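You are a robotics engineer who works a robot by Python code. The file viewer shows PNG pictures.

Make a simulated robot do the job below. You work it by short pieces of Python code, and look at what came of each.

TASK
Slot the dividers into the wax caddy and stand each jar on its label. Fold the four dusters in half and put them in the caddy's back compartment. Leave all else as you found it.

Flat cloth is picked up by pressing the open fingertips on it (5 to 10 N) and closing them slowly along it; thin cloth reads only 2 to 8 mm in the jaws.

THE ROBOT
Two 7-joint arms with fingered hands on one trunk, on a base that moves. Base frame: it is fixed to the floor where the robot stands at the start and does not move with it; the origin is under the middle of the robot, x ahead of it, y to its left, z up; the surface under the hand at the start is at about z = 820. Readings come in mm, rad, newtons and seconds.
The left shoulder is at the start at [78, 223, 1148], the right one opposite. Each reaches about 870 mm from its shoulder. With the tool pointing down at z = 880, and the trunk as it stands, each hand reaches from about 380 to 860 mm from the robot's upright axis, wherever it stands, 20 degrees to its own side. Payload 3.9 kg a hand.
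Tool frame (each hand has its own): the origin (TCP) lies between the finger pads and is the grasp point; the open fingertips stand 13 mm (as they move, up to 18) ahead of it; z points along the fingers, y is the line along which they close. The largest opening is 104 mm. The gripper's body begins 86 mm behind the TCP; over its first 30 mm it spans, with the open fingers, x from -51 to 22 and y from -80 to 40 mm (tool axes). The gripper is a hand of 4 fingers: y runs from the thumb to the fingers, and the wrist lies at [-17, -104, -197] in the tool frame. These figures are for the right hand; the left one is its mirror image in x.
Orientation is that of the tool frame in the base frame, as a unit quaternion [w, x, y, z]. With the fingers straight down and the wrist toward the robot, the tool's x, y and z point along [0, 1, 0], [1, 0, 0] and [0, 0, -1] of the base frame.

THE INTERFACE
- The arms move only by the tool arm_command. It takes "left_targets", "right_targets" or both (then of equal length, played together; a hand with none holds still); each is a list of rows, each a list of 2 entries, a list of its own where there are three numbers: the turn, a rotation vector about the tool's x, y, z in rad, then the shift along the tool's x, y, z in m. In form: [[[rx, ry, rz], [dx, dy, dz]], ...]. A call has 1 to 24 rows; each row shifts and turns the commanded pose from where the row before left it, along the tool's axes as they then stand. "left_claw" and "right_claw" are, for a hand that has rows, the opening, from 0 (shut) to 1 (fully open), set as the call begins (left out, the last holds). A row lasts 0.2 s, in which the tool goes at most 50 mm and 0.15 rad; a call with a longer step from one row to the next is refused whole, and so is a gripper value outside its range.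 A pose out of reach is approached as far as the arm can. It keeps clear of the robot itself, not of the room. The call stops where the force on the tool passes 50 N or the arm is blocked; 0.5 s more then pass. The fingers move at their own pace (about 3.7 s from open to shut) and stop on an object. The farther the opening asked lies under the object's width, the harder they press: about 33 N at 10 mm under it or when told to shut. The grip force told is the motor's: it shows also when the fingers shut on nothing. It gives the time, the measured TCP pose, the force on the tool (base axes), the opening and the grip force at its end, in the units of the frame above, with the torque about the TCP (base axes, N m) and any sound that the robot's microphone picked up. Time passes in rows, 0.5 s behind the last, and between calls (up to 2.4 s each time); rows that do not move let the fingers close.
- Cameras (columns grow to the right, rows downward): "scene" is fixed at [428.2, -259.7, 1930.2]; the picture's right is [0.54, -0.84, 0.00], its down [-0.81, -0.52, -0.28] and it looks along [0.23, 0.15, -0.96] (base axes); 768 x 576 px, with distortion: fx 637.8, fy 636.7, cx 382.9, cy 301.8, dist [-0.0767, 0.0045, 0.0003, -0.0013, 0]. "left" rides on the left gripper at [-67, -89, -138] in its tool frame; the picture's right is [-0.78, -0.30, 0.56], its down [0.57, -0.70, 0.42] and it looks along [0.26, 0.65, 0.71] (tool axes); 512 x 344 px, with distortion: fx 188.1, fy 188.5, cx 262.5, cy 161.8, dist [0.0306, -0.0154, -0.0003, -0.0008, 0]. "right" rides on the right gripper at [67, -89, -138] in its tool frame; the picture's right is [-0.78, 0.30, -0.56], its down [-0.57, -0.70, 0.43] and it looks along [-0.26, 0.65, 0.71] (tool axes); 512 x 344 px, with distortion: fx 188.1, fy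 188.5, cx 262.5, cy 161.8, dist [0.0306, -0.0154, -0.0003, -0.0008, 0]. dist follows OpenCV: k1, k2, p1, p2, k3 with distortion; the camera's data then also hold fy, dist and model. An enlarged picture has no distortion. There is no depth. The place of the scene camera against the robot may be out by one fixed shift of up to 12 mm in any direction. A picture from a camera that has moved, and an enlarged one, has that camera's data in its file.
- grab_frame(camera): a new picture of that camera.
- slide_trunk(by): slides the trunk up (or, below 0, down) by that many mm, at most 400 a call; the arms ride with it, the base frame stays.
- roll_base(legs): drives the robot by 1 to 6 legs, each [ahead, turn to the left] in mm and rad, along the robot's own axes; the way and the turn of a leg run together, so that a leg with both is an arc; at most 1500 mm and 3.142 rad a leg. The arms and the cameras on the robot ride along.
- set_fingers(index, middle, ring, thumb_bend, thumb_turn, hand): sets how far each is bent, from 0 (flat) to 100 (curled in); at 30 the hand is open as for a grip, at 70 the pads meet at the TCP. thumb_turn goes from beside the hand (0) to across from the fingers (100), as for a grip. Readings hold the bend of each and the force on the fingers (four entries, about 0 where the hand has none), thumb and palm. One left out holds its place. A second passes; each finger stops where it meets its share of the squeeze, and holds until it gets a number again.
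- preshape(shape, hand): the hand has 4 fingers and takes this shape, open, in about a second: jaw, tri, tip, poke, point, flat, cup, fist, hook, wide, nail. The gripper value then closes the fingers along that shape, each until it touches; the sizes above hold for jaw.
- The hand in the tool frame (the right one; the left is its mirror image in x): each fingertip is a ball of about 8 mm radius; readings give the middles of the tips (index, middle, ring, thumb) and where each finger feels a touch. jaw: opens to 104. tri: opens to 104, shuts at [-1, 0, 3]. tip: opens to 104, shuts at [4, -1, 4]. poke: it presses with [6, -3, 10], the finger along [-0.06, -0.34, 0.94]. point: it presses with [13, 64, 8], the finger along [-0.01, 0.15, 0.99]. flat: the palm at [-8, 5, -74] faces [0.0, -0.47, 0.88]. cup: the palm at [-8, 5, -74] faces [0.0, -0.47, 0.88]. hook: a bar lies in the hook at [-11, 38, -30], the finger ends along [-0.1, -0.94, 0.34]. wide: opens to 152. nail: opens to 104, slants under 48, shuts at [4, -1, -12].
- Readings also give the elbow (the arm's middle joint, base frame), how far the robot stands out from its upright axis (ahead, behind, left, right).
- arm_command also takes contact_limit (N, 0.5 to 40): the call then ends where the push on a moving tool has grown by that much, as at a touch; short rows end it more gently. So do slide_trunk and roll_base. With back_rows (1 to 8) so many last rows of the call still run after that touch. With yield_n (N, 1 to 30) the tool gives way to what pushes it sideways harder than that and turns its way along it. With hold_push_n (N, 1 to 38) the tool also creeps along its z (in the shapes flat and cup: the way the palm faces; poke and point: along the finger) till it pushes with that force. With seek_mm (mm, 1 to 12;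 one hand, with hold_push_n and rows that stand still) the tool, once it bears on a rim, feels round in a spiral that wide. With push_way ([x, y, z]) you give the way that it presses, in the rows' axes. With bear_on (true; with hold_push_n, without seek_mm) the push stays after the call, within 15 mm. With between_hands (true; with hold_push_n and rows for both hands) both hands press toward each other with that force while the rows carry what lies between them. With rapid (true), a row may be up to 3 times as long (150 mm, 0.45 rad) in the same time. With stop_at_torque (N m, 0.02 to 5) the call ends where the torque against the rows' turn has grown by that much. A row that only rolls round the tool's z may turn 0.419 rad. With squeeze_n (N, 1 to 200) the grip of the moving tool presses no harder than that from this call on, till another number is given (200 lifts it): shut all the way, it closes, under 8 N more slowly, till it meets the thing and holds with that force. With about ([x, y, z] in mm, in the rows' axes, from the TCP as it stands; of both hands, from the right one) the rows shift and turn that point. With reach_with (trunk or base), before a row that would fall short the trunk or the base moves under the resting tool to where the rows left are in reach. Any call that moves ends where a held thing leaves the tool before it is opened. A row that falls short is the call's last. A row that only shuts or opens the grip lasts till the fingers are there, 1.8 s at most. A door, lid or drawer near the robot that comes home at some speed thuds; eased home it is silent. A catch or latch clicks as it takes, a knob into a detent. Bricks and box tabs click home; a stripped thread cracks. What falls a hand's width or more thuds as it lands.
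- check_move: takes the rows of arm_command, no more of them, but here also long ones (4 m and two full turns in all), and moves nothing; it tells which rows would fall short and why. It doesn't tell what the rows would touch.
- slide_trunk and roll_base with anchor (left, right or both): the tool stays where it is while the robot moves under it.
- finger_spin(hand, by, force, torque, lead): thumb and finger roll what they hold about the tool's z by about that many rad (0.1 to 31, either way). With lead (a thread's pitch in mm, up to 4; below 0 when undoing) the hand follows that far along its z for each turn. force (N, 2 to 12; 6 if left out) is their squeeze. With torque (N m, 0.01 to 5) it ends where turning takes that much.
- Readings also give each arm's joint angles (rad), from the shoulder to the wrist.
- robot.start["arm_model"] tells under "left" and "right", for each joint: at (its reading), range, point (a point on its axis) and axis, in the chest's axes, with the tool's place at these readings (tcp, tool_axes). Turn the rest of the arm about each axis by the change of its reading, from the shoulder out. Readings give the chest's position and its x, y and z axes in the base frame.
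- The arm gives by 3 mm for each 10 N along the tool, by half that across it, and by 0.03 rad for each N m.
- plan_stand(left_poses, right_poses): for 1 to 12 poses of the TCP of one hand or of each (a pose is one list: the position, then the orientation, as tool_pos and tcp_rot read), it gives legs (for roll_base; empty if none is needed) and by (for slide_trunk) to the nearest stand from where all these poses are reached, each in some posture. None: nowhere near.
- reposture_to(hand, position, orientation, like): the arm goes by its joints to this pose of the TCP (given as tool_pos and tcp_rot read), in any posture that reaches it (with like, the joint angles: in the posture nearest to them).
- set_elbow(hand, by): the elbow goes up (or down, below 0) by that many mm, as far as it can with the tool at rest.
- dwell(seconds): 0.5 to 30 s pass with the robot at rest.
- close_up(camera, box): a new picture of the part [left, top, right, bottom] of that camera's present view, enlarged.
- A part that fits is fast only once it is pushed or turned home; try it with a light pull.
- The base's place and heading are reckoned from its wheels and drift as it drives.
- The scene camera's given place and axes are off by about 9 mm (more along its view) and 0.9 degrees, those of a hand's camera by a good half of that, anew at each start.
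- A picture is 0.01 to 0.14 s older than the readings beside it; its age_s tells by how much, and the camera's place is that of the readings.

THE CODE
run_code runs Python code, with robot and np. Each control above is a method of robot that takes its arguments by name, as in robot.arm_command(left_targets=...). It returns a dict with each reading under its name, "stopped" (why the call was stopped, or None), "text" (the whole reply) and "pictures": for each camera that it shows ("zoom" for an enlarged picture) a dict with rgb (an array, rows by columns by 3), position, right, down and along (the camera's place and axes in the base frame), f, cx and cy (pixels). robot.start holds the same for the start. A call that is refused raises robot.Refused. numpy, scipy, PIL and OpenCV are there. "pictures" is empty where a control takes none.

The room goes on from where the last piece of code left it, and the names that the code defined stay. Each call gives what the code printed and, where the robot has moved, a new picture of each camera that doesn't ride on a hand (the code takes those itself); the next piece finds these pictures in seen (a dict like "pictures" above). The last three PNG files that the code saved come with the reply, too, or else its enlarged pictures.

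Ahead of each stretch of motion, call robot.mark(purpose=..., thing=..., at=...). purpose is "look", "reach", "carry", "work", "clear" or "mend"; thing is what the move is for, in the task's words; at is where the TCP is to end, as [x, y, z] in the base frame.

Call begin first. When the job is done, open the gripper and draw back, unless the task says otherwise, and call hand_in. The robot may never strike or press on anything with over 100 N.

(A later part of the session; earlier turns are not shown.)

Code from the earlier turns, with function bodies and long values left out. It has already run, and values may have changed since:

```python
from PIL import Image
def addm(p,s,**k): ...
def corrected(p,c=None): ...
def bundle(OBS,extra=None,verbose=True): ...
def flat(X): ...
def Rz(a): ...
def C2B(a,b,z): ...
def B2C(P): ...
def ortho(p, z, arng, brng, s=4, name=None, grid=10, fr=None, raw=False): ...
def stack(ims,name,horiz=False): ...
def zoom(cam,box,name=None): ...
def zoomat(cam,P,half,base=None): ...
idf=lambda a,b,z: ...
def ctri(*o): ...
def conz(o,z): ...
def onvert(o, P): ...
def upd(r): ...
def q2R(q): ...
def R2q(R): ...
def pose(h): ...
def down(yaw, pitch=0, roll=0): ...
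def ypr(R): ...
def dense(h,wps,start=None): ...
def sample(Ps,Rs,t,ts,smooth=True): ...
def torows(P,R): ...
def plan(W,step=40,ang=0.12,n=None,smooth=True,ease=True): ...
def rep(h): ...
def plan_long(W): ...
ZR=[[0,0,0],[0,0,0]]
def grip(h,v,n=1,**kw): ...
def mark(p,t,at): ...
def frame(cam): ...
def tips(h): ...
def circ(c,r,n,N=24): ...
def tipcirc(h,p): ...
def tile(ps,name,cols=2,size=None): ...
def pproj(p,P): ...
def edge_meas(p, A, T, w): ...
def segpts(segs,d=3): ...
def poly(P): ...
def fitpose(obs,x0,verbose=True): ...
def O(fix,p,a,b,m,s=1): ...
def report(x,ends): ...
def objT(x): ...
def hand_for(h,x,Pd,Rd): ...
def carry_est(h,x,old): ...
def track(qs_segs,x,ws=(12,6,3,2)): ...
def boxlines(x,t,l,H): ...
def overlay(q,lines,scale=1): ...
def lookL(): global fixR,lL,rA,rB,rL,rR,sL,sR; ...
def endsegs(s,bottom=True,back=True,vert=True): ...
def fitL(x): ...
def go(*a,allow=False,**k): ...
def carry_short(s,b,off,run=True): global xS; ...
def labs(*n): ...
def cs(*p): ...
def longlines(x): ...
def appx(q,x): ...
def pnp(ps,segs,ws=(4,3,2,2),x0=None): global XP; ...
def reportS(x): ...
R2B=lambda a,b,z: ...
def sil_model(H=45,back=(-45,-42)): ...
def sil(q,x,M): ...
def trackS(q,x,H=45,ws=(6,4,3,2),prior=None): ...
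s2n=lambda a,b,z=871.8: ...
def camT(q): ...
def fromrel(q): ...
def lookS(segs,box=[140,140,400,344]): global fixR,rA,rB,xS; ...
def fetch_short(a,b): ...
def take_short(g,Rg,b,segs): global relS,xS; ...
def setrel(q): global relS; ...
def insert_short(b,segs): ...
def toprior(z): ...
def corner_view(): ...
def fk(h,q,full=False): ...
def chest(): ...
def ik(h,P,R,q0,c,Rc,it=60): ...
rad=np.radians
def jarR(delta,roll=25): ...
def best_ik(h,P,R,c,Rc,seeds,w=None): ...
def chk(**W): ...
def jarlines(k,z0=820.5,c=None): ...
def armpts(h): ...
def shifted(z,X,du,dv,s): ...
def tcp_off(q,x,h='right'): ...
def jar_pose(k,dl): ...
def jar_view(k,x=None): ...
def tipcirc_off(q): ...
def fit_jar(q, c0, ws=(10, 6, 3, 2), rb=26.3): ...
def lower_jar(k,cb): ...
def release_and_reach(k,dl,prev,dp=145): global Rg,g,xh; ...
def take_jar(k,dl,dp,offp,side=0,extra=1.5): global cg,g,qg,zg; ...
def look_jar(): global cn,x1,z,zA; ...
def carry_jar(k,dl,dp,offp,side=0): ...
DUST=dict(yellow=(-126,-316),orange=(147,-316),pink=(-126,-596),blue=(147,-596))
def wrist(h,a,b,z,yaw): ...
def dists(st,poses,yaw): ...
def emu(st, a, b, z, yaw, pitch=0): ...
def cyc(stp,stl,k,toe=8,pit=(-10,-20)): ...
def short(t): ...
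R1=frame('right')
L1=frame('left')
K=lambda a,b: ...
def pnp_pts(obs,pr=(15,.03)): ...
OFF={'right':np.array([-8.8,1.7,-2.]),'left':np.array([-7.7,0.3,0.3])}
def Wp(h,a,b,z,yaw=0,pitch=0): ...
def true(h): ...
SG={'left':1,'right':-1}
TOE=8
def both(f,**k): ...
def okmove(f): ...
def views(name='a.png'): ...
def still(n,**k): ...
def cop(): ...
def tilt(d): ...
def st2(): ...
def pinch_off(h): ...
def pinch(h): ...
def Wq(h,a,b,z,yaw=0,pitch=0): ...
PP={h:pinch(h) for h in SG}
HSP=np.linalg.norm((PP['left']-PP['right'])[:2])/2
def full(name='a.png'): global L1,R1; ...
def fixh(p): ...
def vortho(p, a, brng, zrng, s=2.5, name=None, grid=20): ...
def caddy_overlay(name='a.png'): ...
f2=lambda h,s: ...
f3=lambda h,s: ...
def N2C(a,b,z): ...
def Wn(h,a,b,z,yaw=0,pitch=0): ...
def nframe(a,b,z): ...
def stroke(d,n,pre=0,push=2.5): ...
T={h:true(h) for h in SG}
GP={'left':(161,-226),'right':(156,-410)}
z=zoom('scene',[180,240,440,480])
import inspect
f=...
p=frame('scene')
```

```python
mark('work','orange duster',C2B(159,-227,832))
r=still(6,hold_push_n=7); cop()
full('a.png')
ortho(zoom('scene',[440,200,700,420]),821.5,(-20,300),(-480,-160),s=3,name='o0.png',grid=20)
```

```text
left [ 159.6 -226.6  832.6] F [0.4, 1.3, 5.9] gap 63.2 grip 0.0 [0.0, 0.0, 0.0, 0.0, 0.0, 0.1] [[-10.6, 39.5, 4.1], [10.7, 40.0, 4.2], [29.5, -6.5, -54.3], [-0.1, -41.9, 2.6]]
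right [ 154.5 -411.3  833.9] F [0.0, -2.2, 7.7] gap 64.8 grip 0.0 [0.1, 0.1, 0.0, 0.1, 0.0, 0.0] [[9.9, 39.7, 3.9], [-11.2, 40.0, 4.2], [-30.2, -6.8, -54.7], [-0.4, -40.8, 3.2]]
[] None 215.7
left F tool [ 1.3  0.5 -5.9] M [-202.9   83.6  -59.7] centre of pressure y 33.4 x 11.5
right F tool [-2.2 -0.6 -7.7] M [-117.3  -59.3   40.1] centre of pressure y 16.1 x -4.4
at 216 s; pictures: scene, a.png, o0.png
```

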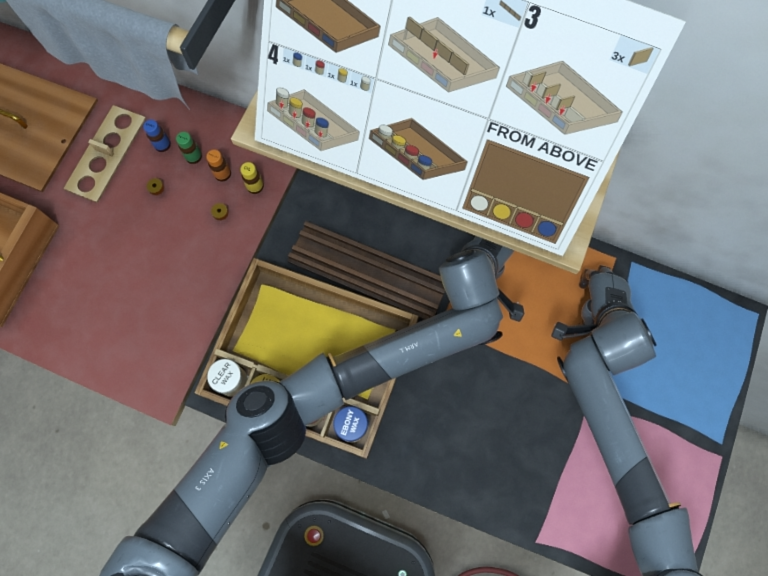

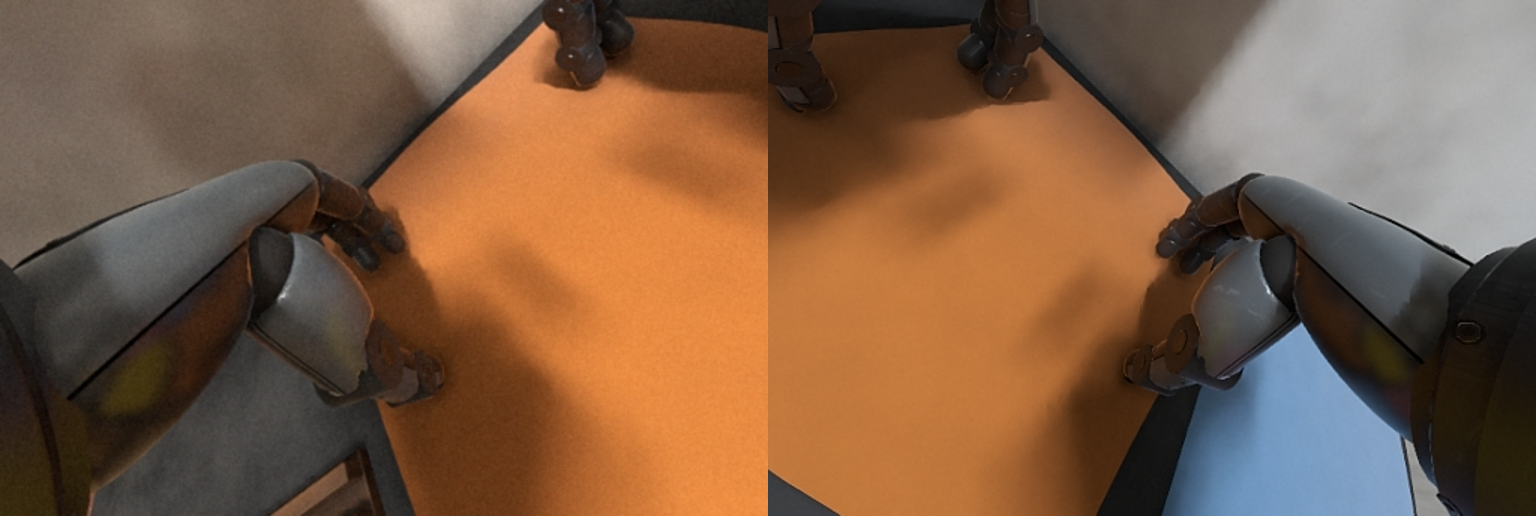

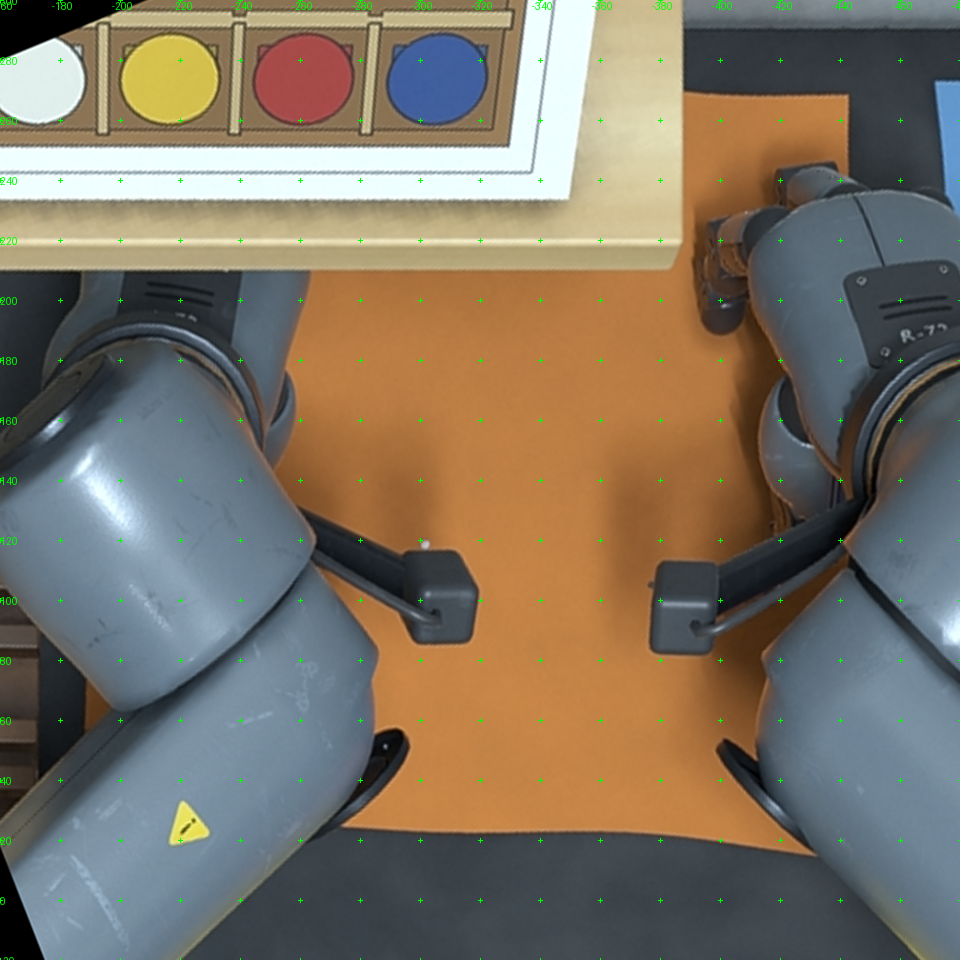

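```python
r=still(14,left_claw=0,right_claw=0,hold_push_n=7,squeeze_n=25); cop()
full('a.png')
ortho(zoom('scene',[440,200,700,420]),821.5,(-20,300),(-480,-160),s=3,name='o0.png',grid=20)
for h in SG: print(h,pinch(h))
```

```text
left [ 159.6 -227.3  833.3] F [2.8, -0.3, 5.8] gap 9.9 grip 25.2 [0.0, 0.0, 0.1, 0.0, 0.0, 0.0] [[-7.7, 17.0, 3.6], [11.1, 12.0, 0.7], [29.9, -5.2, -64.5], [-1.6, 1.1, -1.4]]
right [ 155.1 -410.3  836.7] F [0.4, 0.2, 7.6] gap 3.1 grip 25.3 [0.0, 0.0, 0.1, 0.0, 0.0, 0.0] [[7.9, 10.0, 5.1], [-11.2, 8.8, 3.1], [-30.5, -5.2, -63.9], [0.8, -4.2, 0.1]]
[] None 223.3
left F tool [-0.4  2.8 -5.8] M [-58.3 -51.9 -20.3] centre of pressure y 4.2 x -8.1
right F tool [ 0.   0.6 -7.6] M [-116.5   67.3    1.5] centre of pressure y 14.5 x 8.8
left [ 167.4 -228.4  833.4]
right [ 157.7 -410.   836.7]
at 223 s; pictures: scene, a.png, o0.png
```

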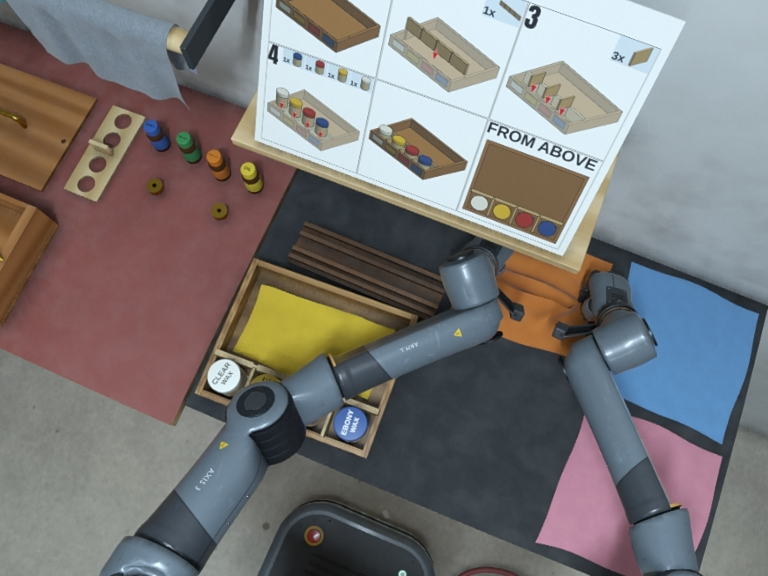

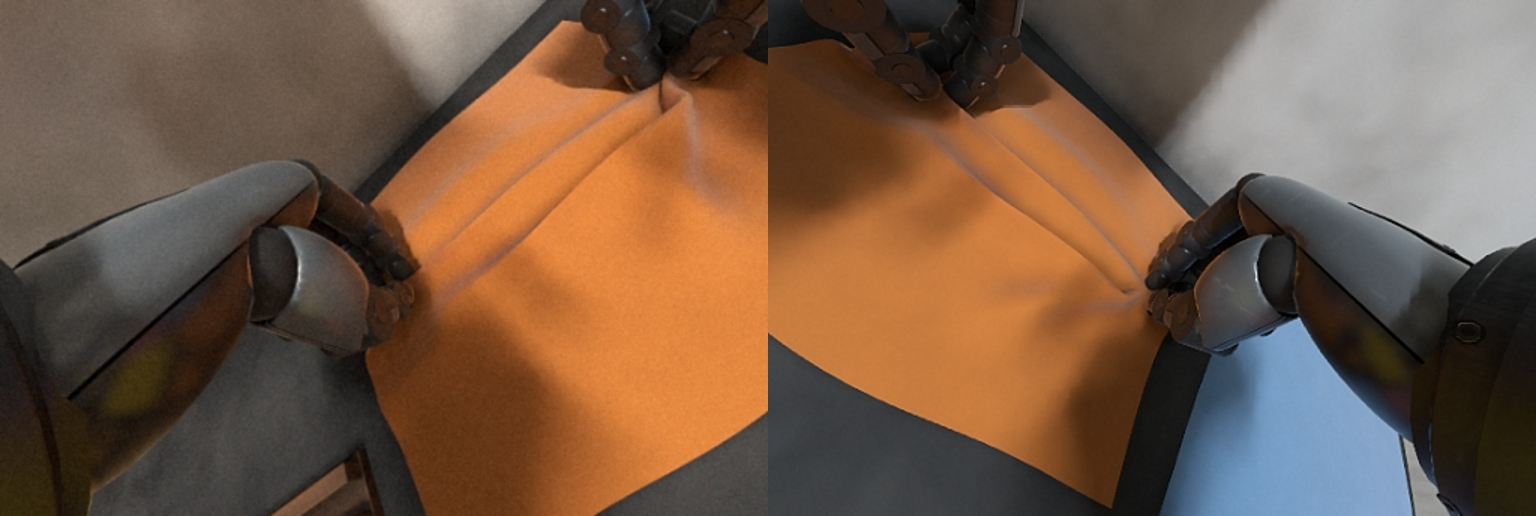

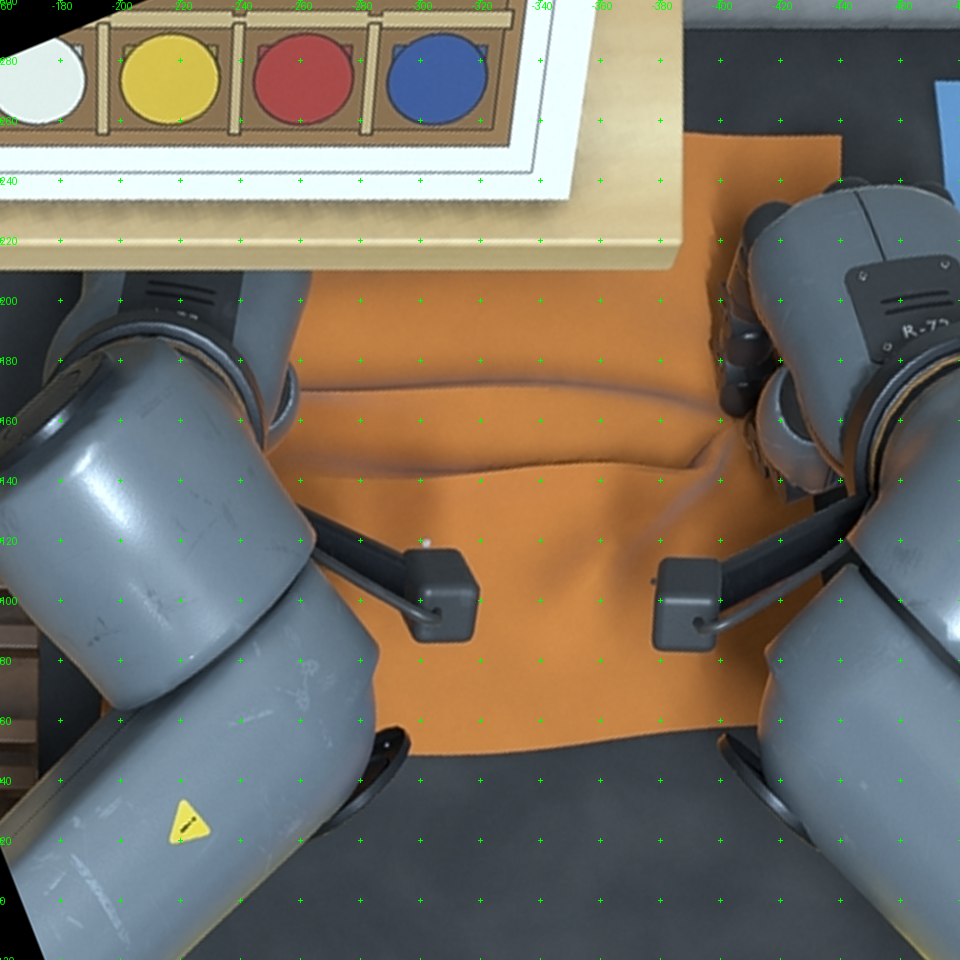

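```python
i1=ortho(L1,821.5,(0,300),(-480,-160),s=2.4,grid=20)
i2=ortho(R1,821.5,(0,300),(-480,-160),s=2.4,grid=20)
stack([i1,i2],'o1.png',True)
z=zoom('right',[20,0,200,110],'z1.png'); z=zoom('left',[200,130,330,260],'z2.png')
```

```text
at 223 s; pictures: o1.png, z1.png, z2.png
```

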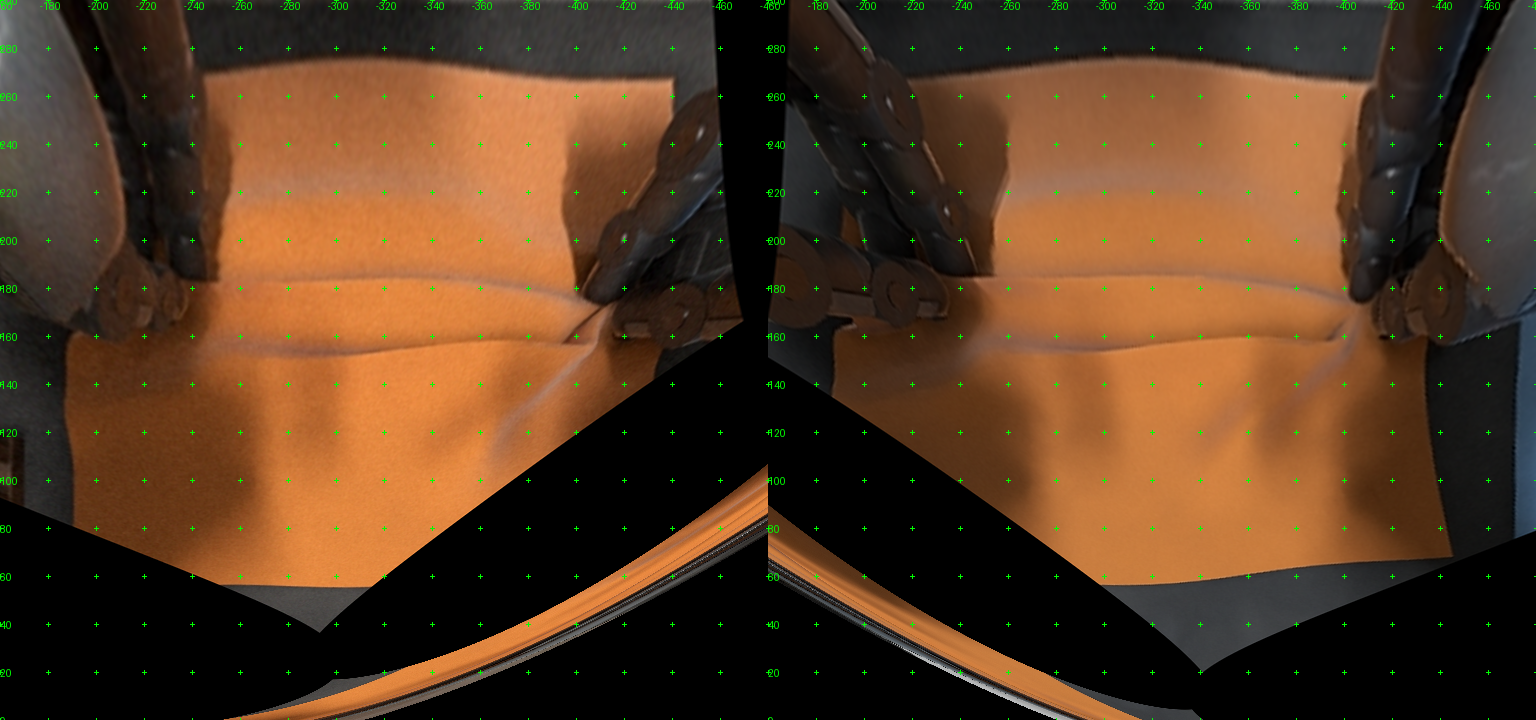

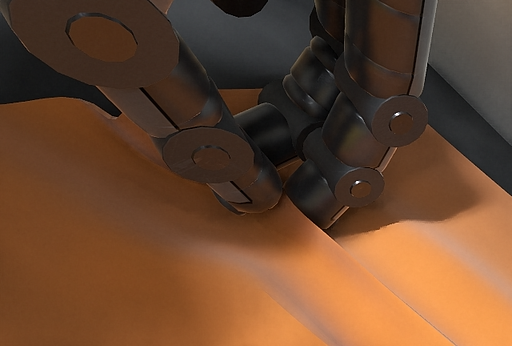

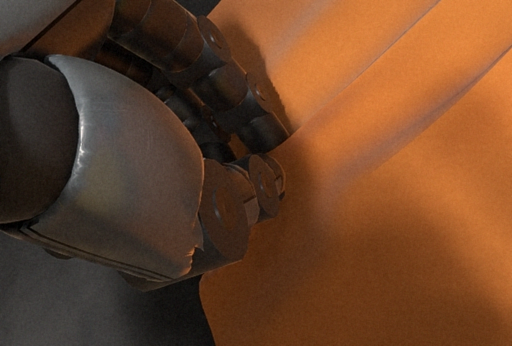

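```python
print(down(0,rad(2))[2,1], pose('left')[1][2,1], pose('right')[1][2,1])
sg=1 if down(0,rad(2))[2,1]>0 else -1
mark('mend','orange duster',C2B(153,-226,833))
r=go(left=[Wp('left',157,-227,840,-TOE,sg*1.0),Wp('left',153,-226,838,-TOE,sg*1.5)],lc=0.5,n=8)
r=upd(robot.arm_command(left_targets=[ZR]*6,hold_push_n=7)); st2(); cop()
full('a.png')
i1=ortho(L1,821.5,(0,300),(-480,-160),s=2.4,grid=20)
i2=ortho(R1,821.5,(0,300),(-480,-160),s=2.4,grid=20)
stack([i1,i2],'o1.png',True)
z=zoom('right',[20,0,200,110],'z1.png')
```

```text
0.03489949670250097 0.0070460070460070445 0.015141669482527997
left [ 830.6 -232.8  833.4] [1.94, -0.49, 0.15] F [0.2, 0.6, 2.3] M [-0.03, 0.14, -0.03] gap 53.3 grip 0.0 elb [401.1, -88.0, 1024.0]
["left joints allow a turn about the tool's z of: [0.873, -0.698]"]
left [ 153.1 -226.6  833. ] F [0.3, 0.3, 7.1] gap 52.4 grip 0.1 [0.1, 0.0, 0.0, 0.1, 0.1, 0.1] [[-10.1, 34.4, 4.5], [10.8, 33.7, 3.6], [29.9, -7.1, -54.5], [1.4, -34.9, 2.7]] elb [-235.9   -9.2 1025.1]
right [ 154.9 -410.5  836.8] F [1.0, 0.1, 7.2] gap 3.1 grip 25.4 [0.1, 0.0, 0.0, 0.0, 0.0, 0.1] [[7.9, 10.9, 5.1], [-11.2, 8.8, 3.1], [-30.5, -5.2, -63.9], [0.8, -4.2, 0.1]] elb [-256.4 -580.8 1094.1]
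None 227.3
left F tool [ 0.3  0.4 -7.1] M [319.8  10.9   1. ] centre of pressure y -45.7 x 1.0
right F tool [-0.2  1.1 -7.2] M [-56.4  76.6 -18.6] centre of pressure y 6.0 x 11.1
at 227 s; pictures: scene, a.png, o1.png, z1.png
```

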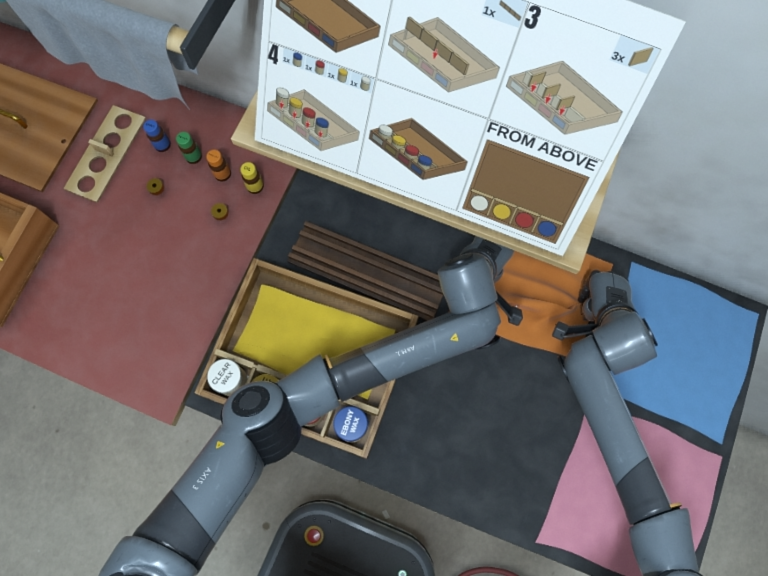

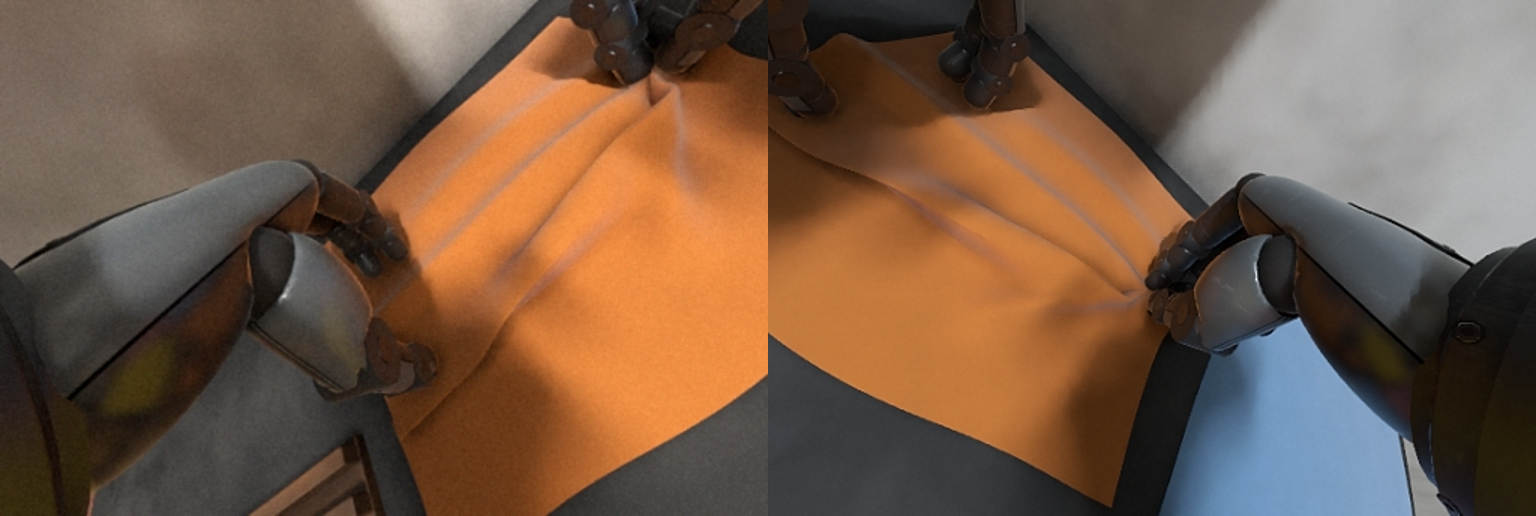

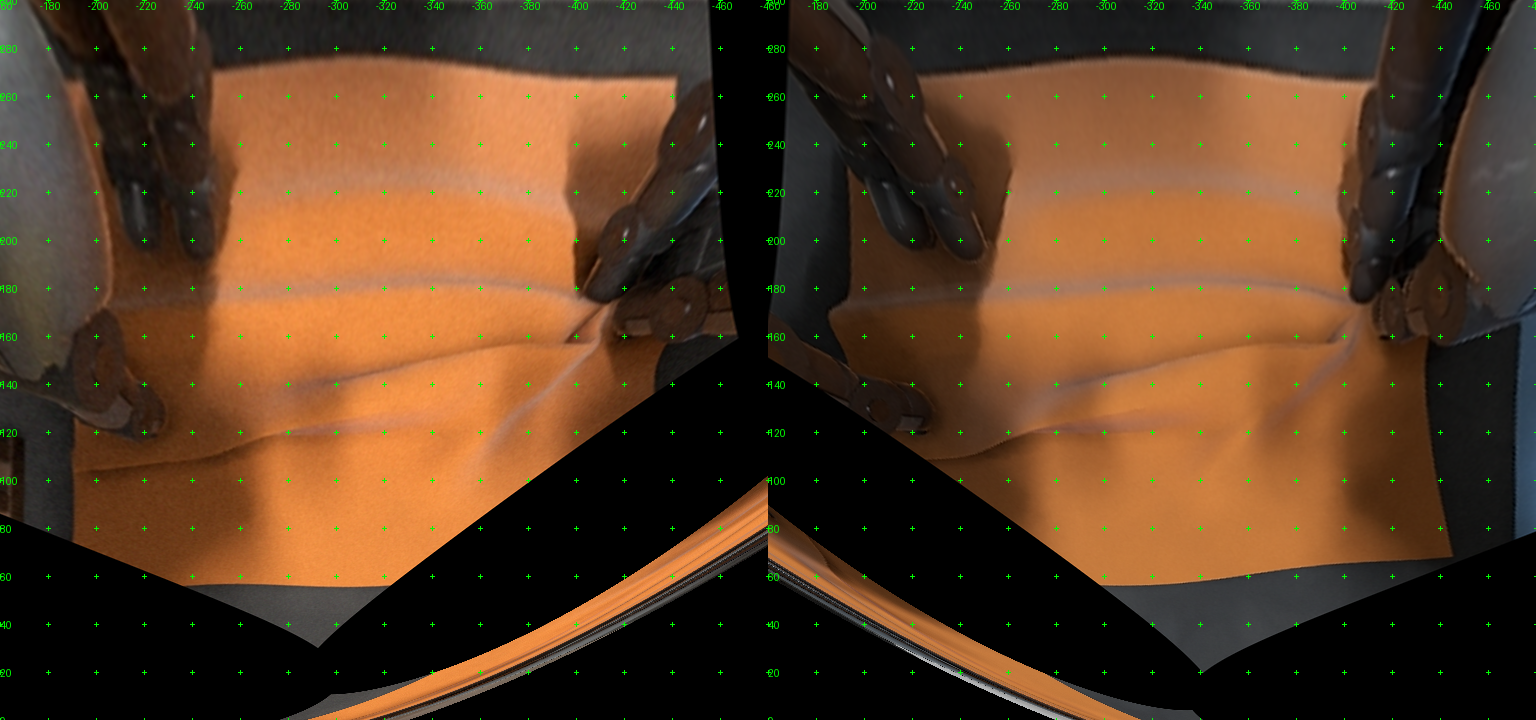

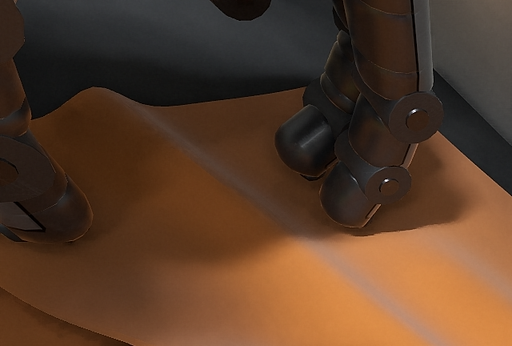

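```python
mark('work','orange duster',C2B(153,-226,833))
r=upd(robot.arm_command(left_targets=[ZR]*12,left_claw=0,hold_push_n=7,squeeze_n=25)); st2(); cop()
full('a.png')
i1=ortho(L1,821.5,(0,300),(-480,-160),s=2.4,grid=20)
i2=ortho(R1,821.5,(0,300),(-480,-160),s=2.4,grid=20)
stack([i1,i2],'o1.png',True)
z=zoom('right',[20,0,200,110],'z1.png')
for h in SG: print(h,pinch(h))
```

```text
left [ 153.1 -227.3  833.4] F [2.1, -0.5, 6.4] gap 0.0 grip 25.1 [0.0, 0.0, 0.0, 0.0, 0.0, 0.0] [[-6.5, 2.3, 4.5], [10.2, -3.6, 2.4], [29.7, -4.9, -63.5], [-1.5, -11.0, 2.8]] elb [-236.8   -8.3 1023.1]
right [ 155.  -410.6  836.8] F [0.3, -0.2, 7.2] gap 3.1 grip 24.9 [0.0, 0.0, 0.1, 0.0, 0.1, 0.0] [[8.2, 10.4, 5.1], [-11.2, 8.8, 3.1], [-30.5, -5.2, -63.9], [0.8, -4.2, 0.1]] elb [-256.4 -580.8 1094.1]
None 232.6
left F tool [-0.6  2.2 -6.4] M [ 62.3 -67.6 -21.2] centre of pressure y -13.9 x -9.5
right F tool [-0.3  0.3 -7.2] M [-84.7  99.  -18.2] centre of pressure y 11.2 x 14.3
left [ 147.4 -226.5  833.3]
right [ 157.6 -410.2  836.8]
at 233 s; pictures: scene, a.png, o1.png, z1.png
```

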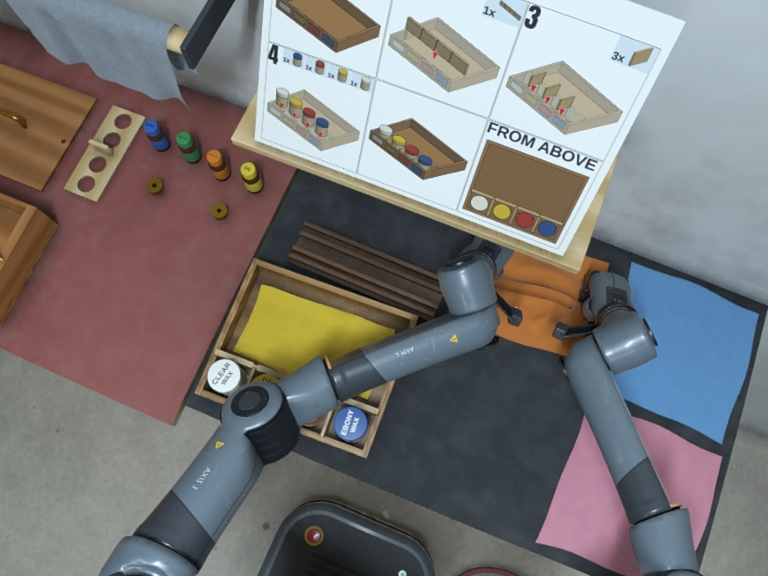

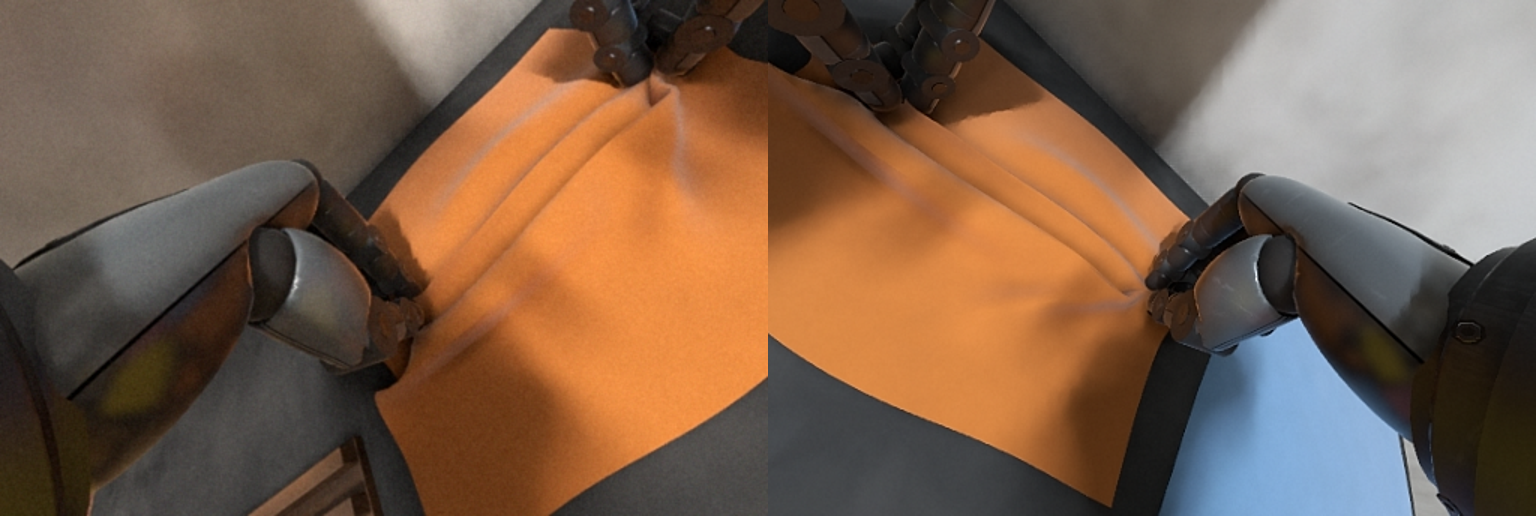

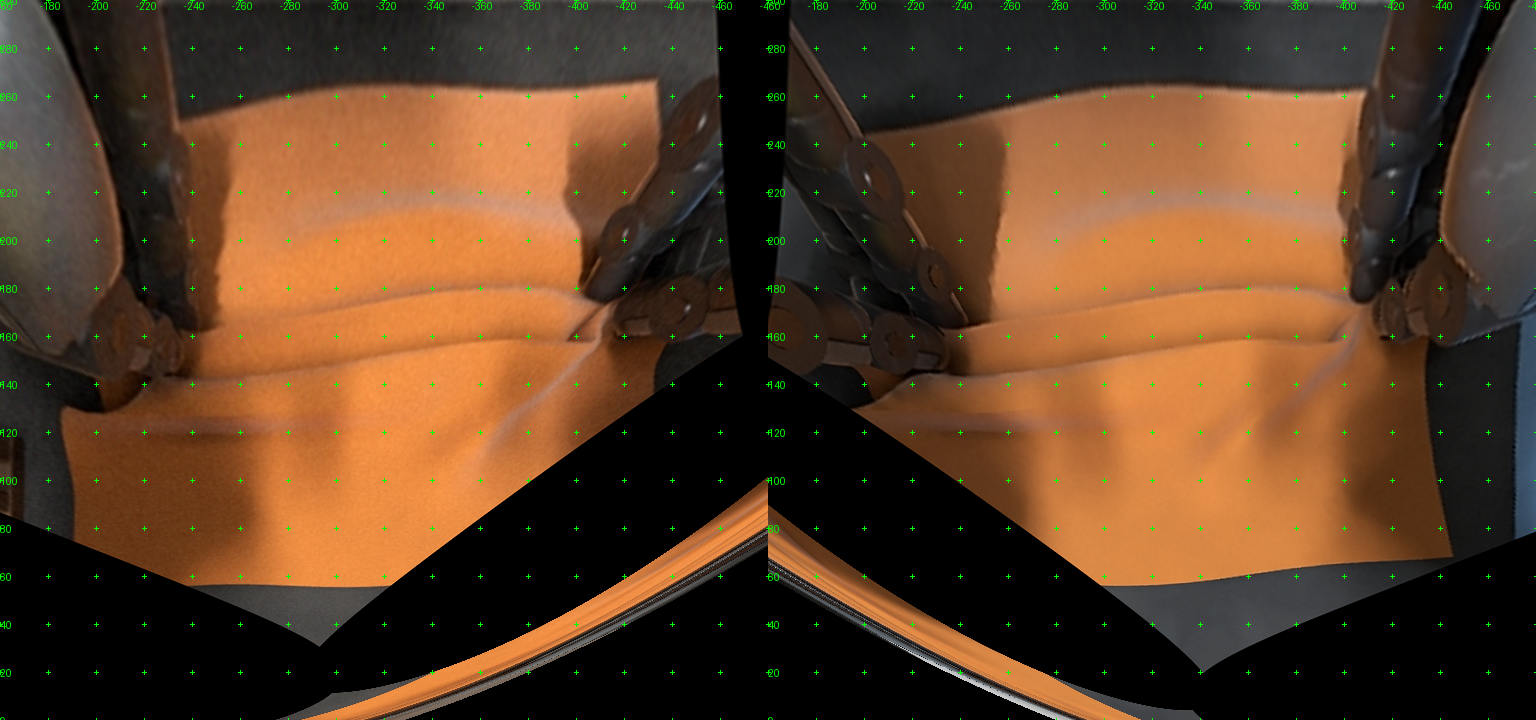

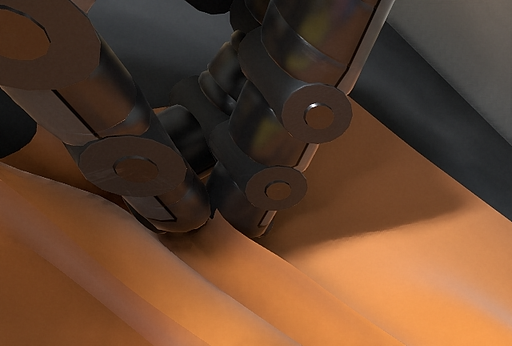

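```python
PP={h:pinch(h) for h in SG}; HSP=np.linalg.norm((PP['left']-PP['right'])[:2])/2; am=(PP['left'][0]+PP['right'][0])/2; bm=(PP['left'][1]+PP['right'][1])/2
print(PP,HSP,am,bm)
f=lambda h,s:[Wq(h,PP[h][0],PP[h][1],850,-s*TOE,0),Wq(h,am-8,bm+s*HSP,878,-s*TOE,0),Wq(h,120,bm+s*HSP,902,-s*TOE,0)]
okmove(f)
mark('carry','orange duster',C2B(120,bm,902))
r=both(f,step=14)
full('a.png'); st2()
```

```text
{'left': array([ 147.4, -226.5,  833.3]), 'right': array([ 157.6, -410.2,  836.8])} 92.01269324915549 152.4980650689381 -318.37557762545924
3 rows: every row is in reach
left fingertips at the last pose, as now bent (base frame): [[806.0, -244.0, 894.0], [799.0, -226.0, 896.0], [798.0, -208.0, 962.0], [793.0, -240.0, 896.0]]
right fingertips at the last pose, as now bent (base frame): [[836.0, -412.0, 893.0], [841.0, -430.0, 895.0], [834.0, -453.0, 962.0], [825.0, -423.0, 898.0]]
left [ 803.9 -237.6  897. ] [2.11, 0.16, 0.33] F [0.2, -0.1, 0.1] M [0.0, 0.04, 0.01] gap 0.0 grip 25.3 elb [397.7, -61.9, 1026.1]
right [ 829.4 -422.   898.6] [17.98, 0.36, 0.3] F [-0.3, 1.0, 1.7] M [-0.09, 0.02, 0.0] gap 0.0 grip 24.6 elb [467.0, -695.9, 1122.8]
["left joints allow a turn about the tool's z of: [1.222, -0.698]", "right joints allow a turn about the tool's z of: [0.698, -1.222]"]
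left [ 125.9 -225.9  897.3] F [0.2, -0.1, 0.1] gap 0.0 grip 25.3 [0.0, 0.1, 0.1, 0.1, 0.0, 0.0] [[-6.5, 2.3, 4.5], [10.2, -3.6, 2.4], [29.7, -4.9, -63.5], [-1.5, -11.0, 2.8]] elb [-235.4   18.  1026.1]
right [ 117.6 -410.6  896.6] F [-0.3, 1.0, 1.7] gap 0.0 grip 24.6 [0.0, 0.0, 0.0, 0.0, 0.0, 0.1] [[7.6, 4.2, 3.5], [-11.0, 4.6, 3.3], [-30.5, -5.2, -63.9], [0.4, -2.3, 1.1]] elb [-278.4 -618.3 1122.8]
None 235.3
at 236 s; pictures: scene, a.png
```

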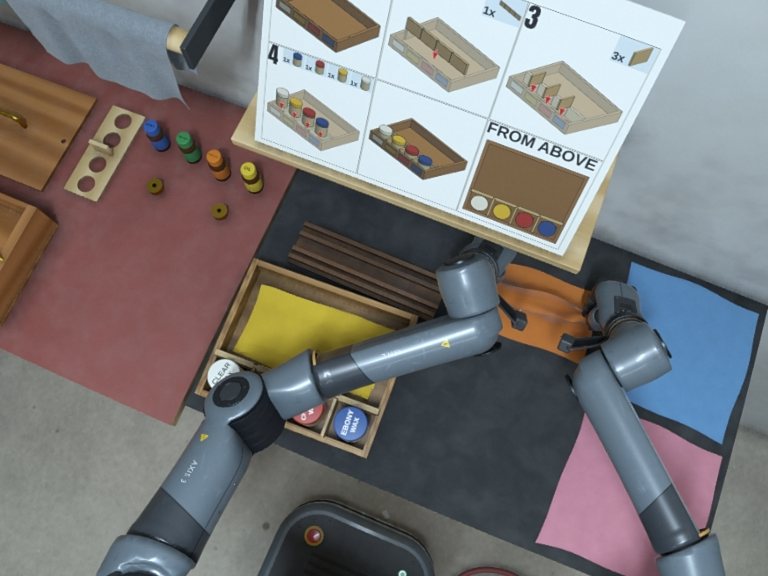

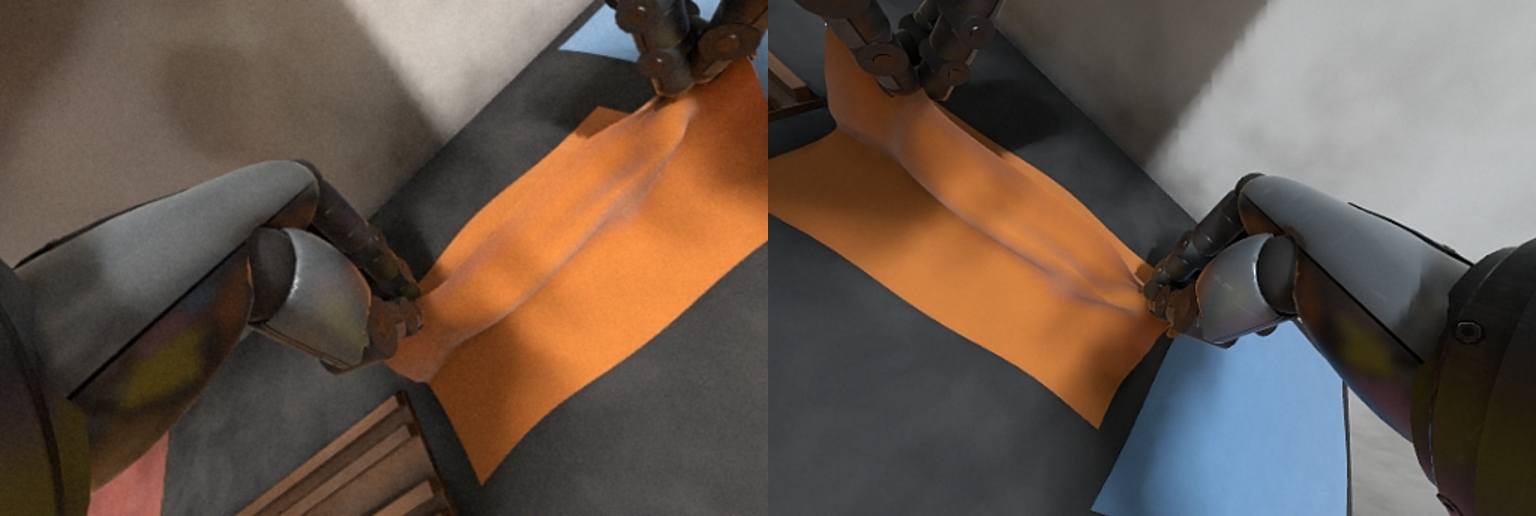

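```python
def WqN(h,a,b,z,yaw=0,pitch=0): return Wq(h,*N2C(a,b,z),yaw+2.4,pitch)
f=lambda h,s:[Wq(h,65,bm+s*HSP,962,-s*TOE,-2),Wq(h,0,bm+25+s*HSP,1012,-s*TOE,-4),Wq(h,-95,-160+s*HSP,1024,-s*TOE+1,-7),WqN(h,-150,-30+s*HSP,1020,-s*TOE,-9),WqN(h,-160,s*HSP,1010,-s*TOE,-9)]
okmove(f)
mark('carry','orange duster',C2B(*N2C(-160,0,1010)))
r=both(f,step=26)
full('a.png'); st2()
z=zoom('scene',[170,230,470,480],'z1.png')
```

```text
15 rows: every row is in reach
left fingertips at the last pose, as now bent (base frame): [[481.0, 17.0, 1004.0], [474.0, 35.0, 1007.0], [482.0, 55.0, 1072.0], [468.0, 22.0, 1008.0]]
right fingertips at the last pose, as now bent (base frame): [[516.0, -150.0, 1005.0], [522.0, -167.0, 1007.0], [529.0, -184.0, 1075.0], [512.0, -159.0, 1010.0]]
left [ 480.1   23.9 1008.2] [4.3, 9.1, -0.15] F [0.5, -0.2, -0.2] M [-0.02, 0.05, 0.0] gap 0.0 grip 24.8 elb [125.9, 157.1, 1041.1]
right [ 514.8 -158.4 1010.5] [20.58, 8.9, -0.03] F [-0.4, -0.2, -0.4] M [0.08, -0.08, 0.01] gap 0.0 grip 25.0 elb [508.9, -545.9, 1188.0]
["left joints allow a turn about the tool's z of: [3.665, -0.698]", "right joints allow a turn about the tool's z of: [1.047, -3.142]"]
left [-146.9   88.3 1008.5] F [0.5, -0.2, -0.2] gap 0.0 grip 24.8 [0.0, 0.0, 0.0, 0.0, 0.0, 0.0] [[-6.5, 2.3, 4.5], [10.2, -3.6, 2.4], [29.7, -4.9, -63.5], [-1.5, -11.0, 2.8]] elb [-464.6  281.3 1041.1]
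right [-145.9  -95.8 1008.5] F [-0.4, -0.2, -0.4] gap 0.0 grip 25.0 [0.1, 0.1, 0.0, 0.0, 0.0, 0.0] [[6.9, 5.7, 5.1], [-11.2, 5.7, 3.5], [-30.5, -5.2, -63.9], [-0.3, -1.4, 1.0]] elb [-210.9 -478.  1188. ]
None 240.9
at 242 s; pictures: scene, a.png, z1.png
```

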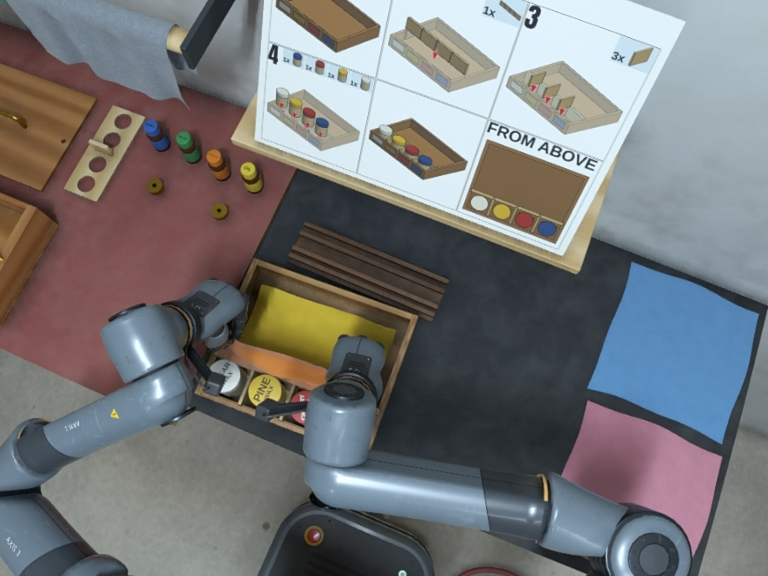

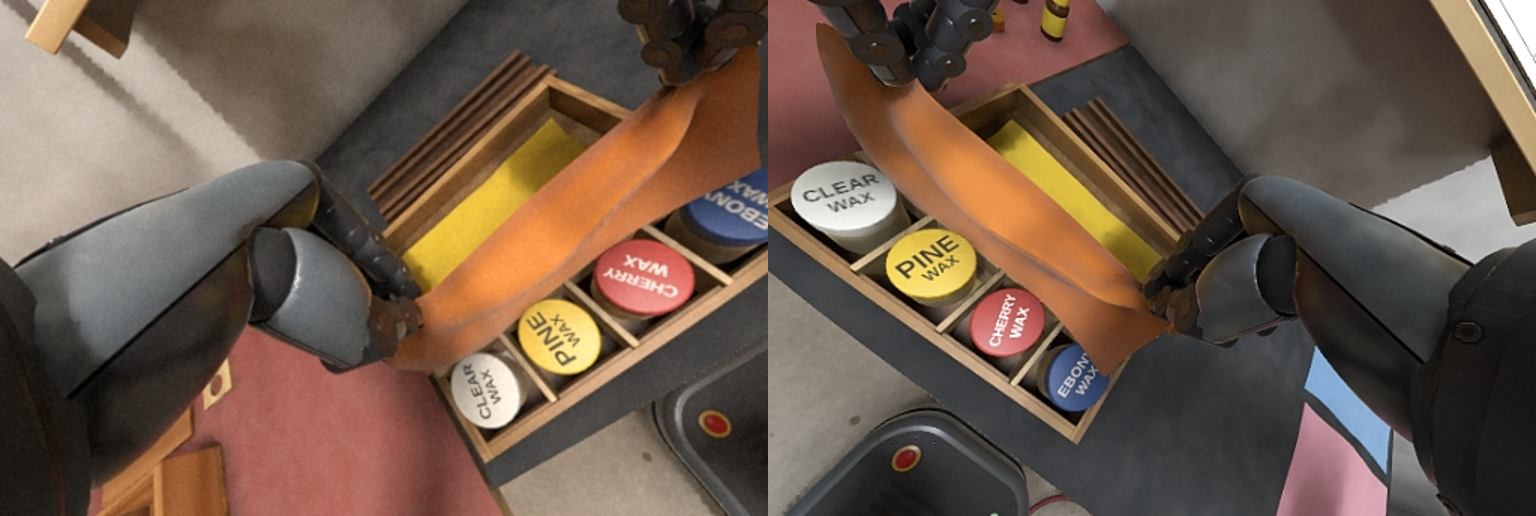

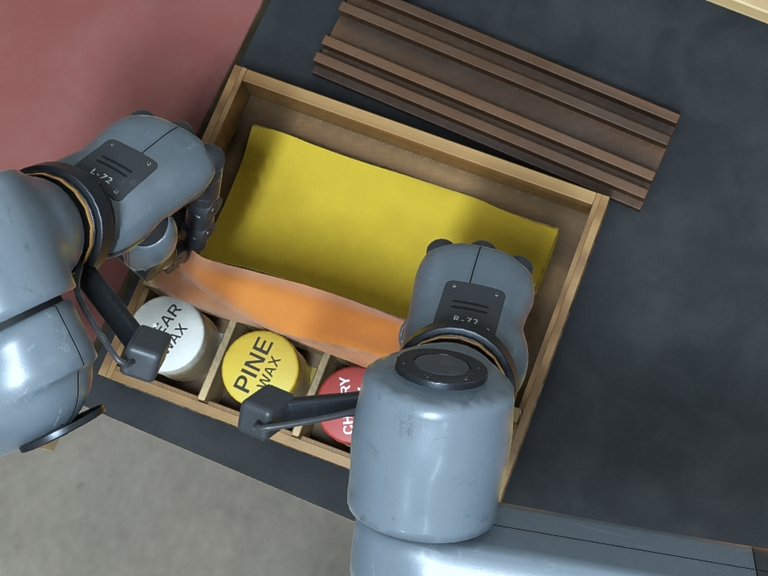

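```python
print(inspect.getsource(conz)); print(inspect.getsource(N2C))
def C2N(P):
    P=np.asarray(P,float);o=np.array(N2C(0,0,0));ea=np.array(N2C(1,0,0))-o;eb=np.array(N2C(0,1,0))-o
    return np.round(np.array([(P-o)@ea,(P-o)@eb,P[2]]),1)
for z in (880,890,900,910,920):
    print(z,C2N(conz(R1,222.7,250,z)+OFF['right']*[1,1,0]), C2N(conz(L1,505,113,z)+OFF['left']*[1,1,0]), C2N(conz(L1,455,141,z)+OFF['left']*[1,1,0]))
a=zoom('right',[20,0,290,270],'z1.png'); b=zoom('left',[240,0,512,270],'z2.png')
for h in SG: print(C2N(pinch(h)))
```

```text
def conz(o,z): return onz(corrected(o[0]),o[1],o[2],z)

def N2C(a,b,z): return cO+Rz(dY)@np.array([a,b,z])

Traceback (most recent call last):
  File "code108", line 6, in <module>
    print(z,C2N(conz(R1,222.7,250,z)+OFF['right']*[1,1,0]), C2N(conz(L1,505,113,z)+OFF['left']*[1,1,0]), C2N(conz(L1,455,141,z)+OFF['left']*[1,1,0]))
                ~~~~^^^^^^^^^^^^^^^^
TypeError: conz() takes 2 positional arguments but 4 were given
at 242 s; pictures: none, as the robot has not moved
```

```python
for z in (880,890,900,910,920):
    print(z,C2N(B2C(conz((R1,222.7,250),z))+OFF['right']*[1,1,0]), C2N(B2C(conz((L1,505,113),z))+OFF['left']*[1,1,0]), C2N(B2C(conz((L1,455,141),z))+OFF['left']*[1,1,0]))
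a=zoom('right',[20,0,290,270],'z1.png'); b=zoom('left',[240,0,512,270],'z2.png')
for h in SG: print(C2N(pinch(h)))
```

```text
880 [-198.2 -131.8  880. ] [-202.2 -145.6  880. ] [-193.8  -95.   880. ]
890 [-199.7 -128.4  890. ] [-203. -139.  890.] [-194.8  -90.2  890. ]
900 [-201.1 -125.   900. ] [-203.8 -132.4  900. ] [-195.9  -85.5  900. ]
910 [-202.6 -121.7  910. ] [-204.6 -125.9  910. ] [-197.   -80.7  910. ]
920 [-204.  -118.3  920. ] [-205.4 -119.3  920. ] [-198.1  -76.   920. ]
[-159.7   91.7 1009.4]
[-158.6  -92.8 1008.2]
at 242 s; pictures: z1.png, z2.png
```

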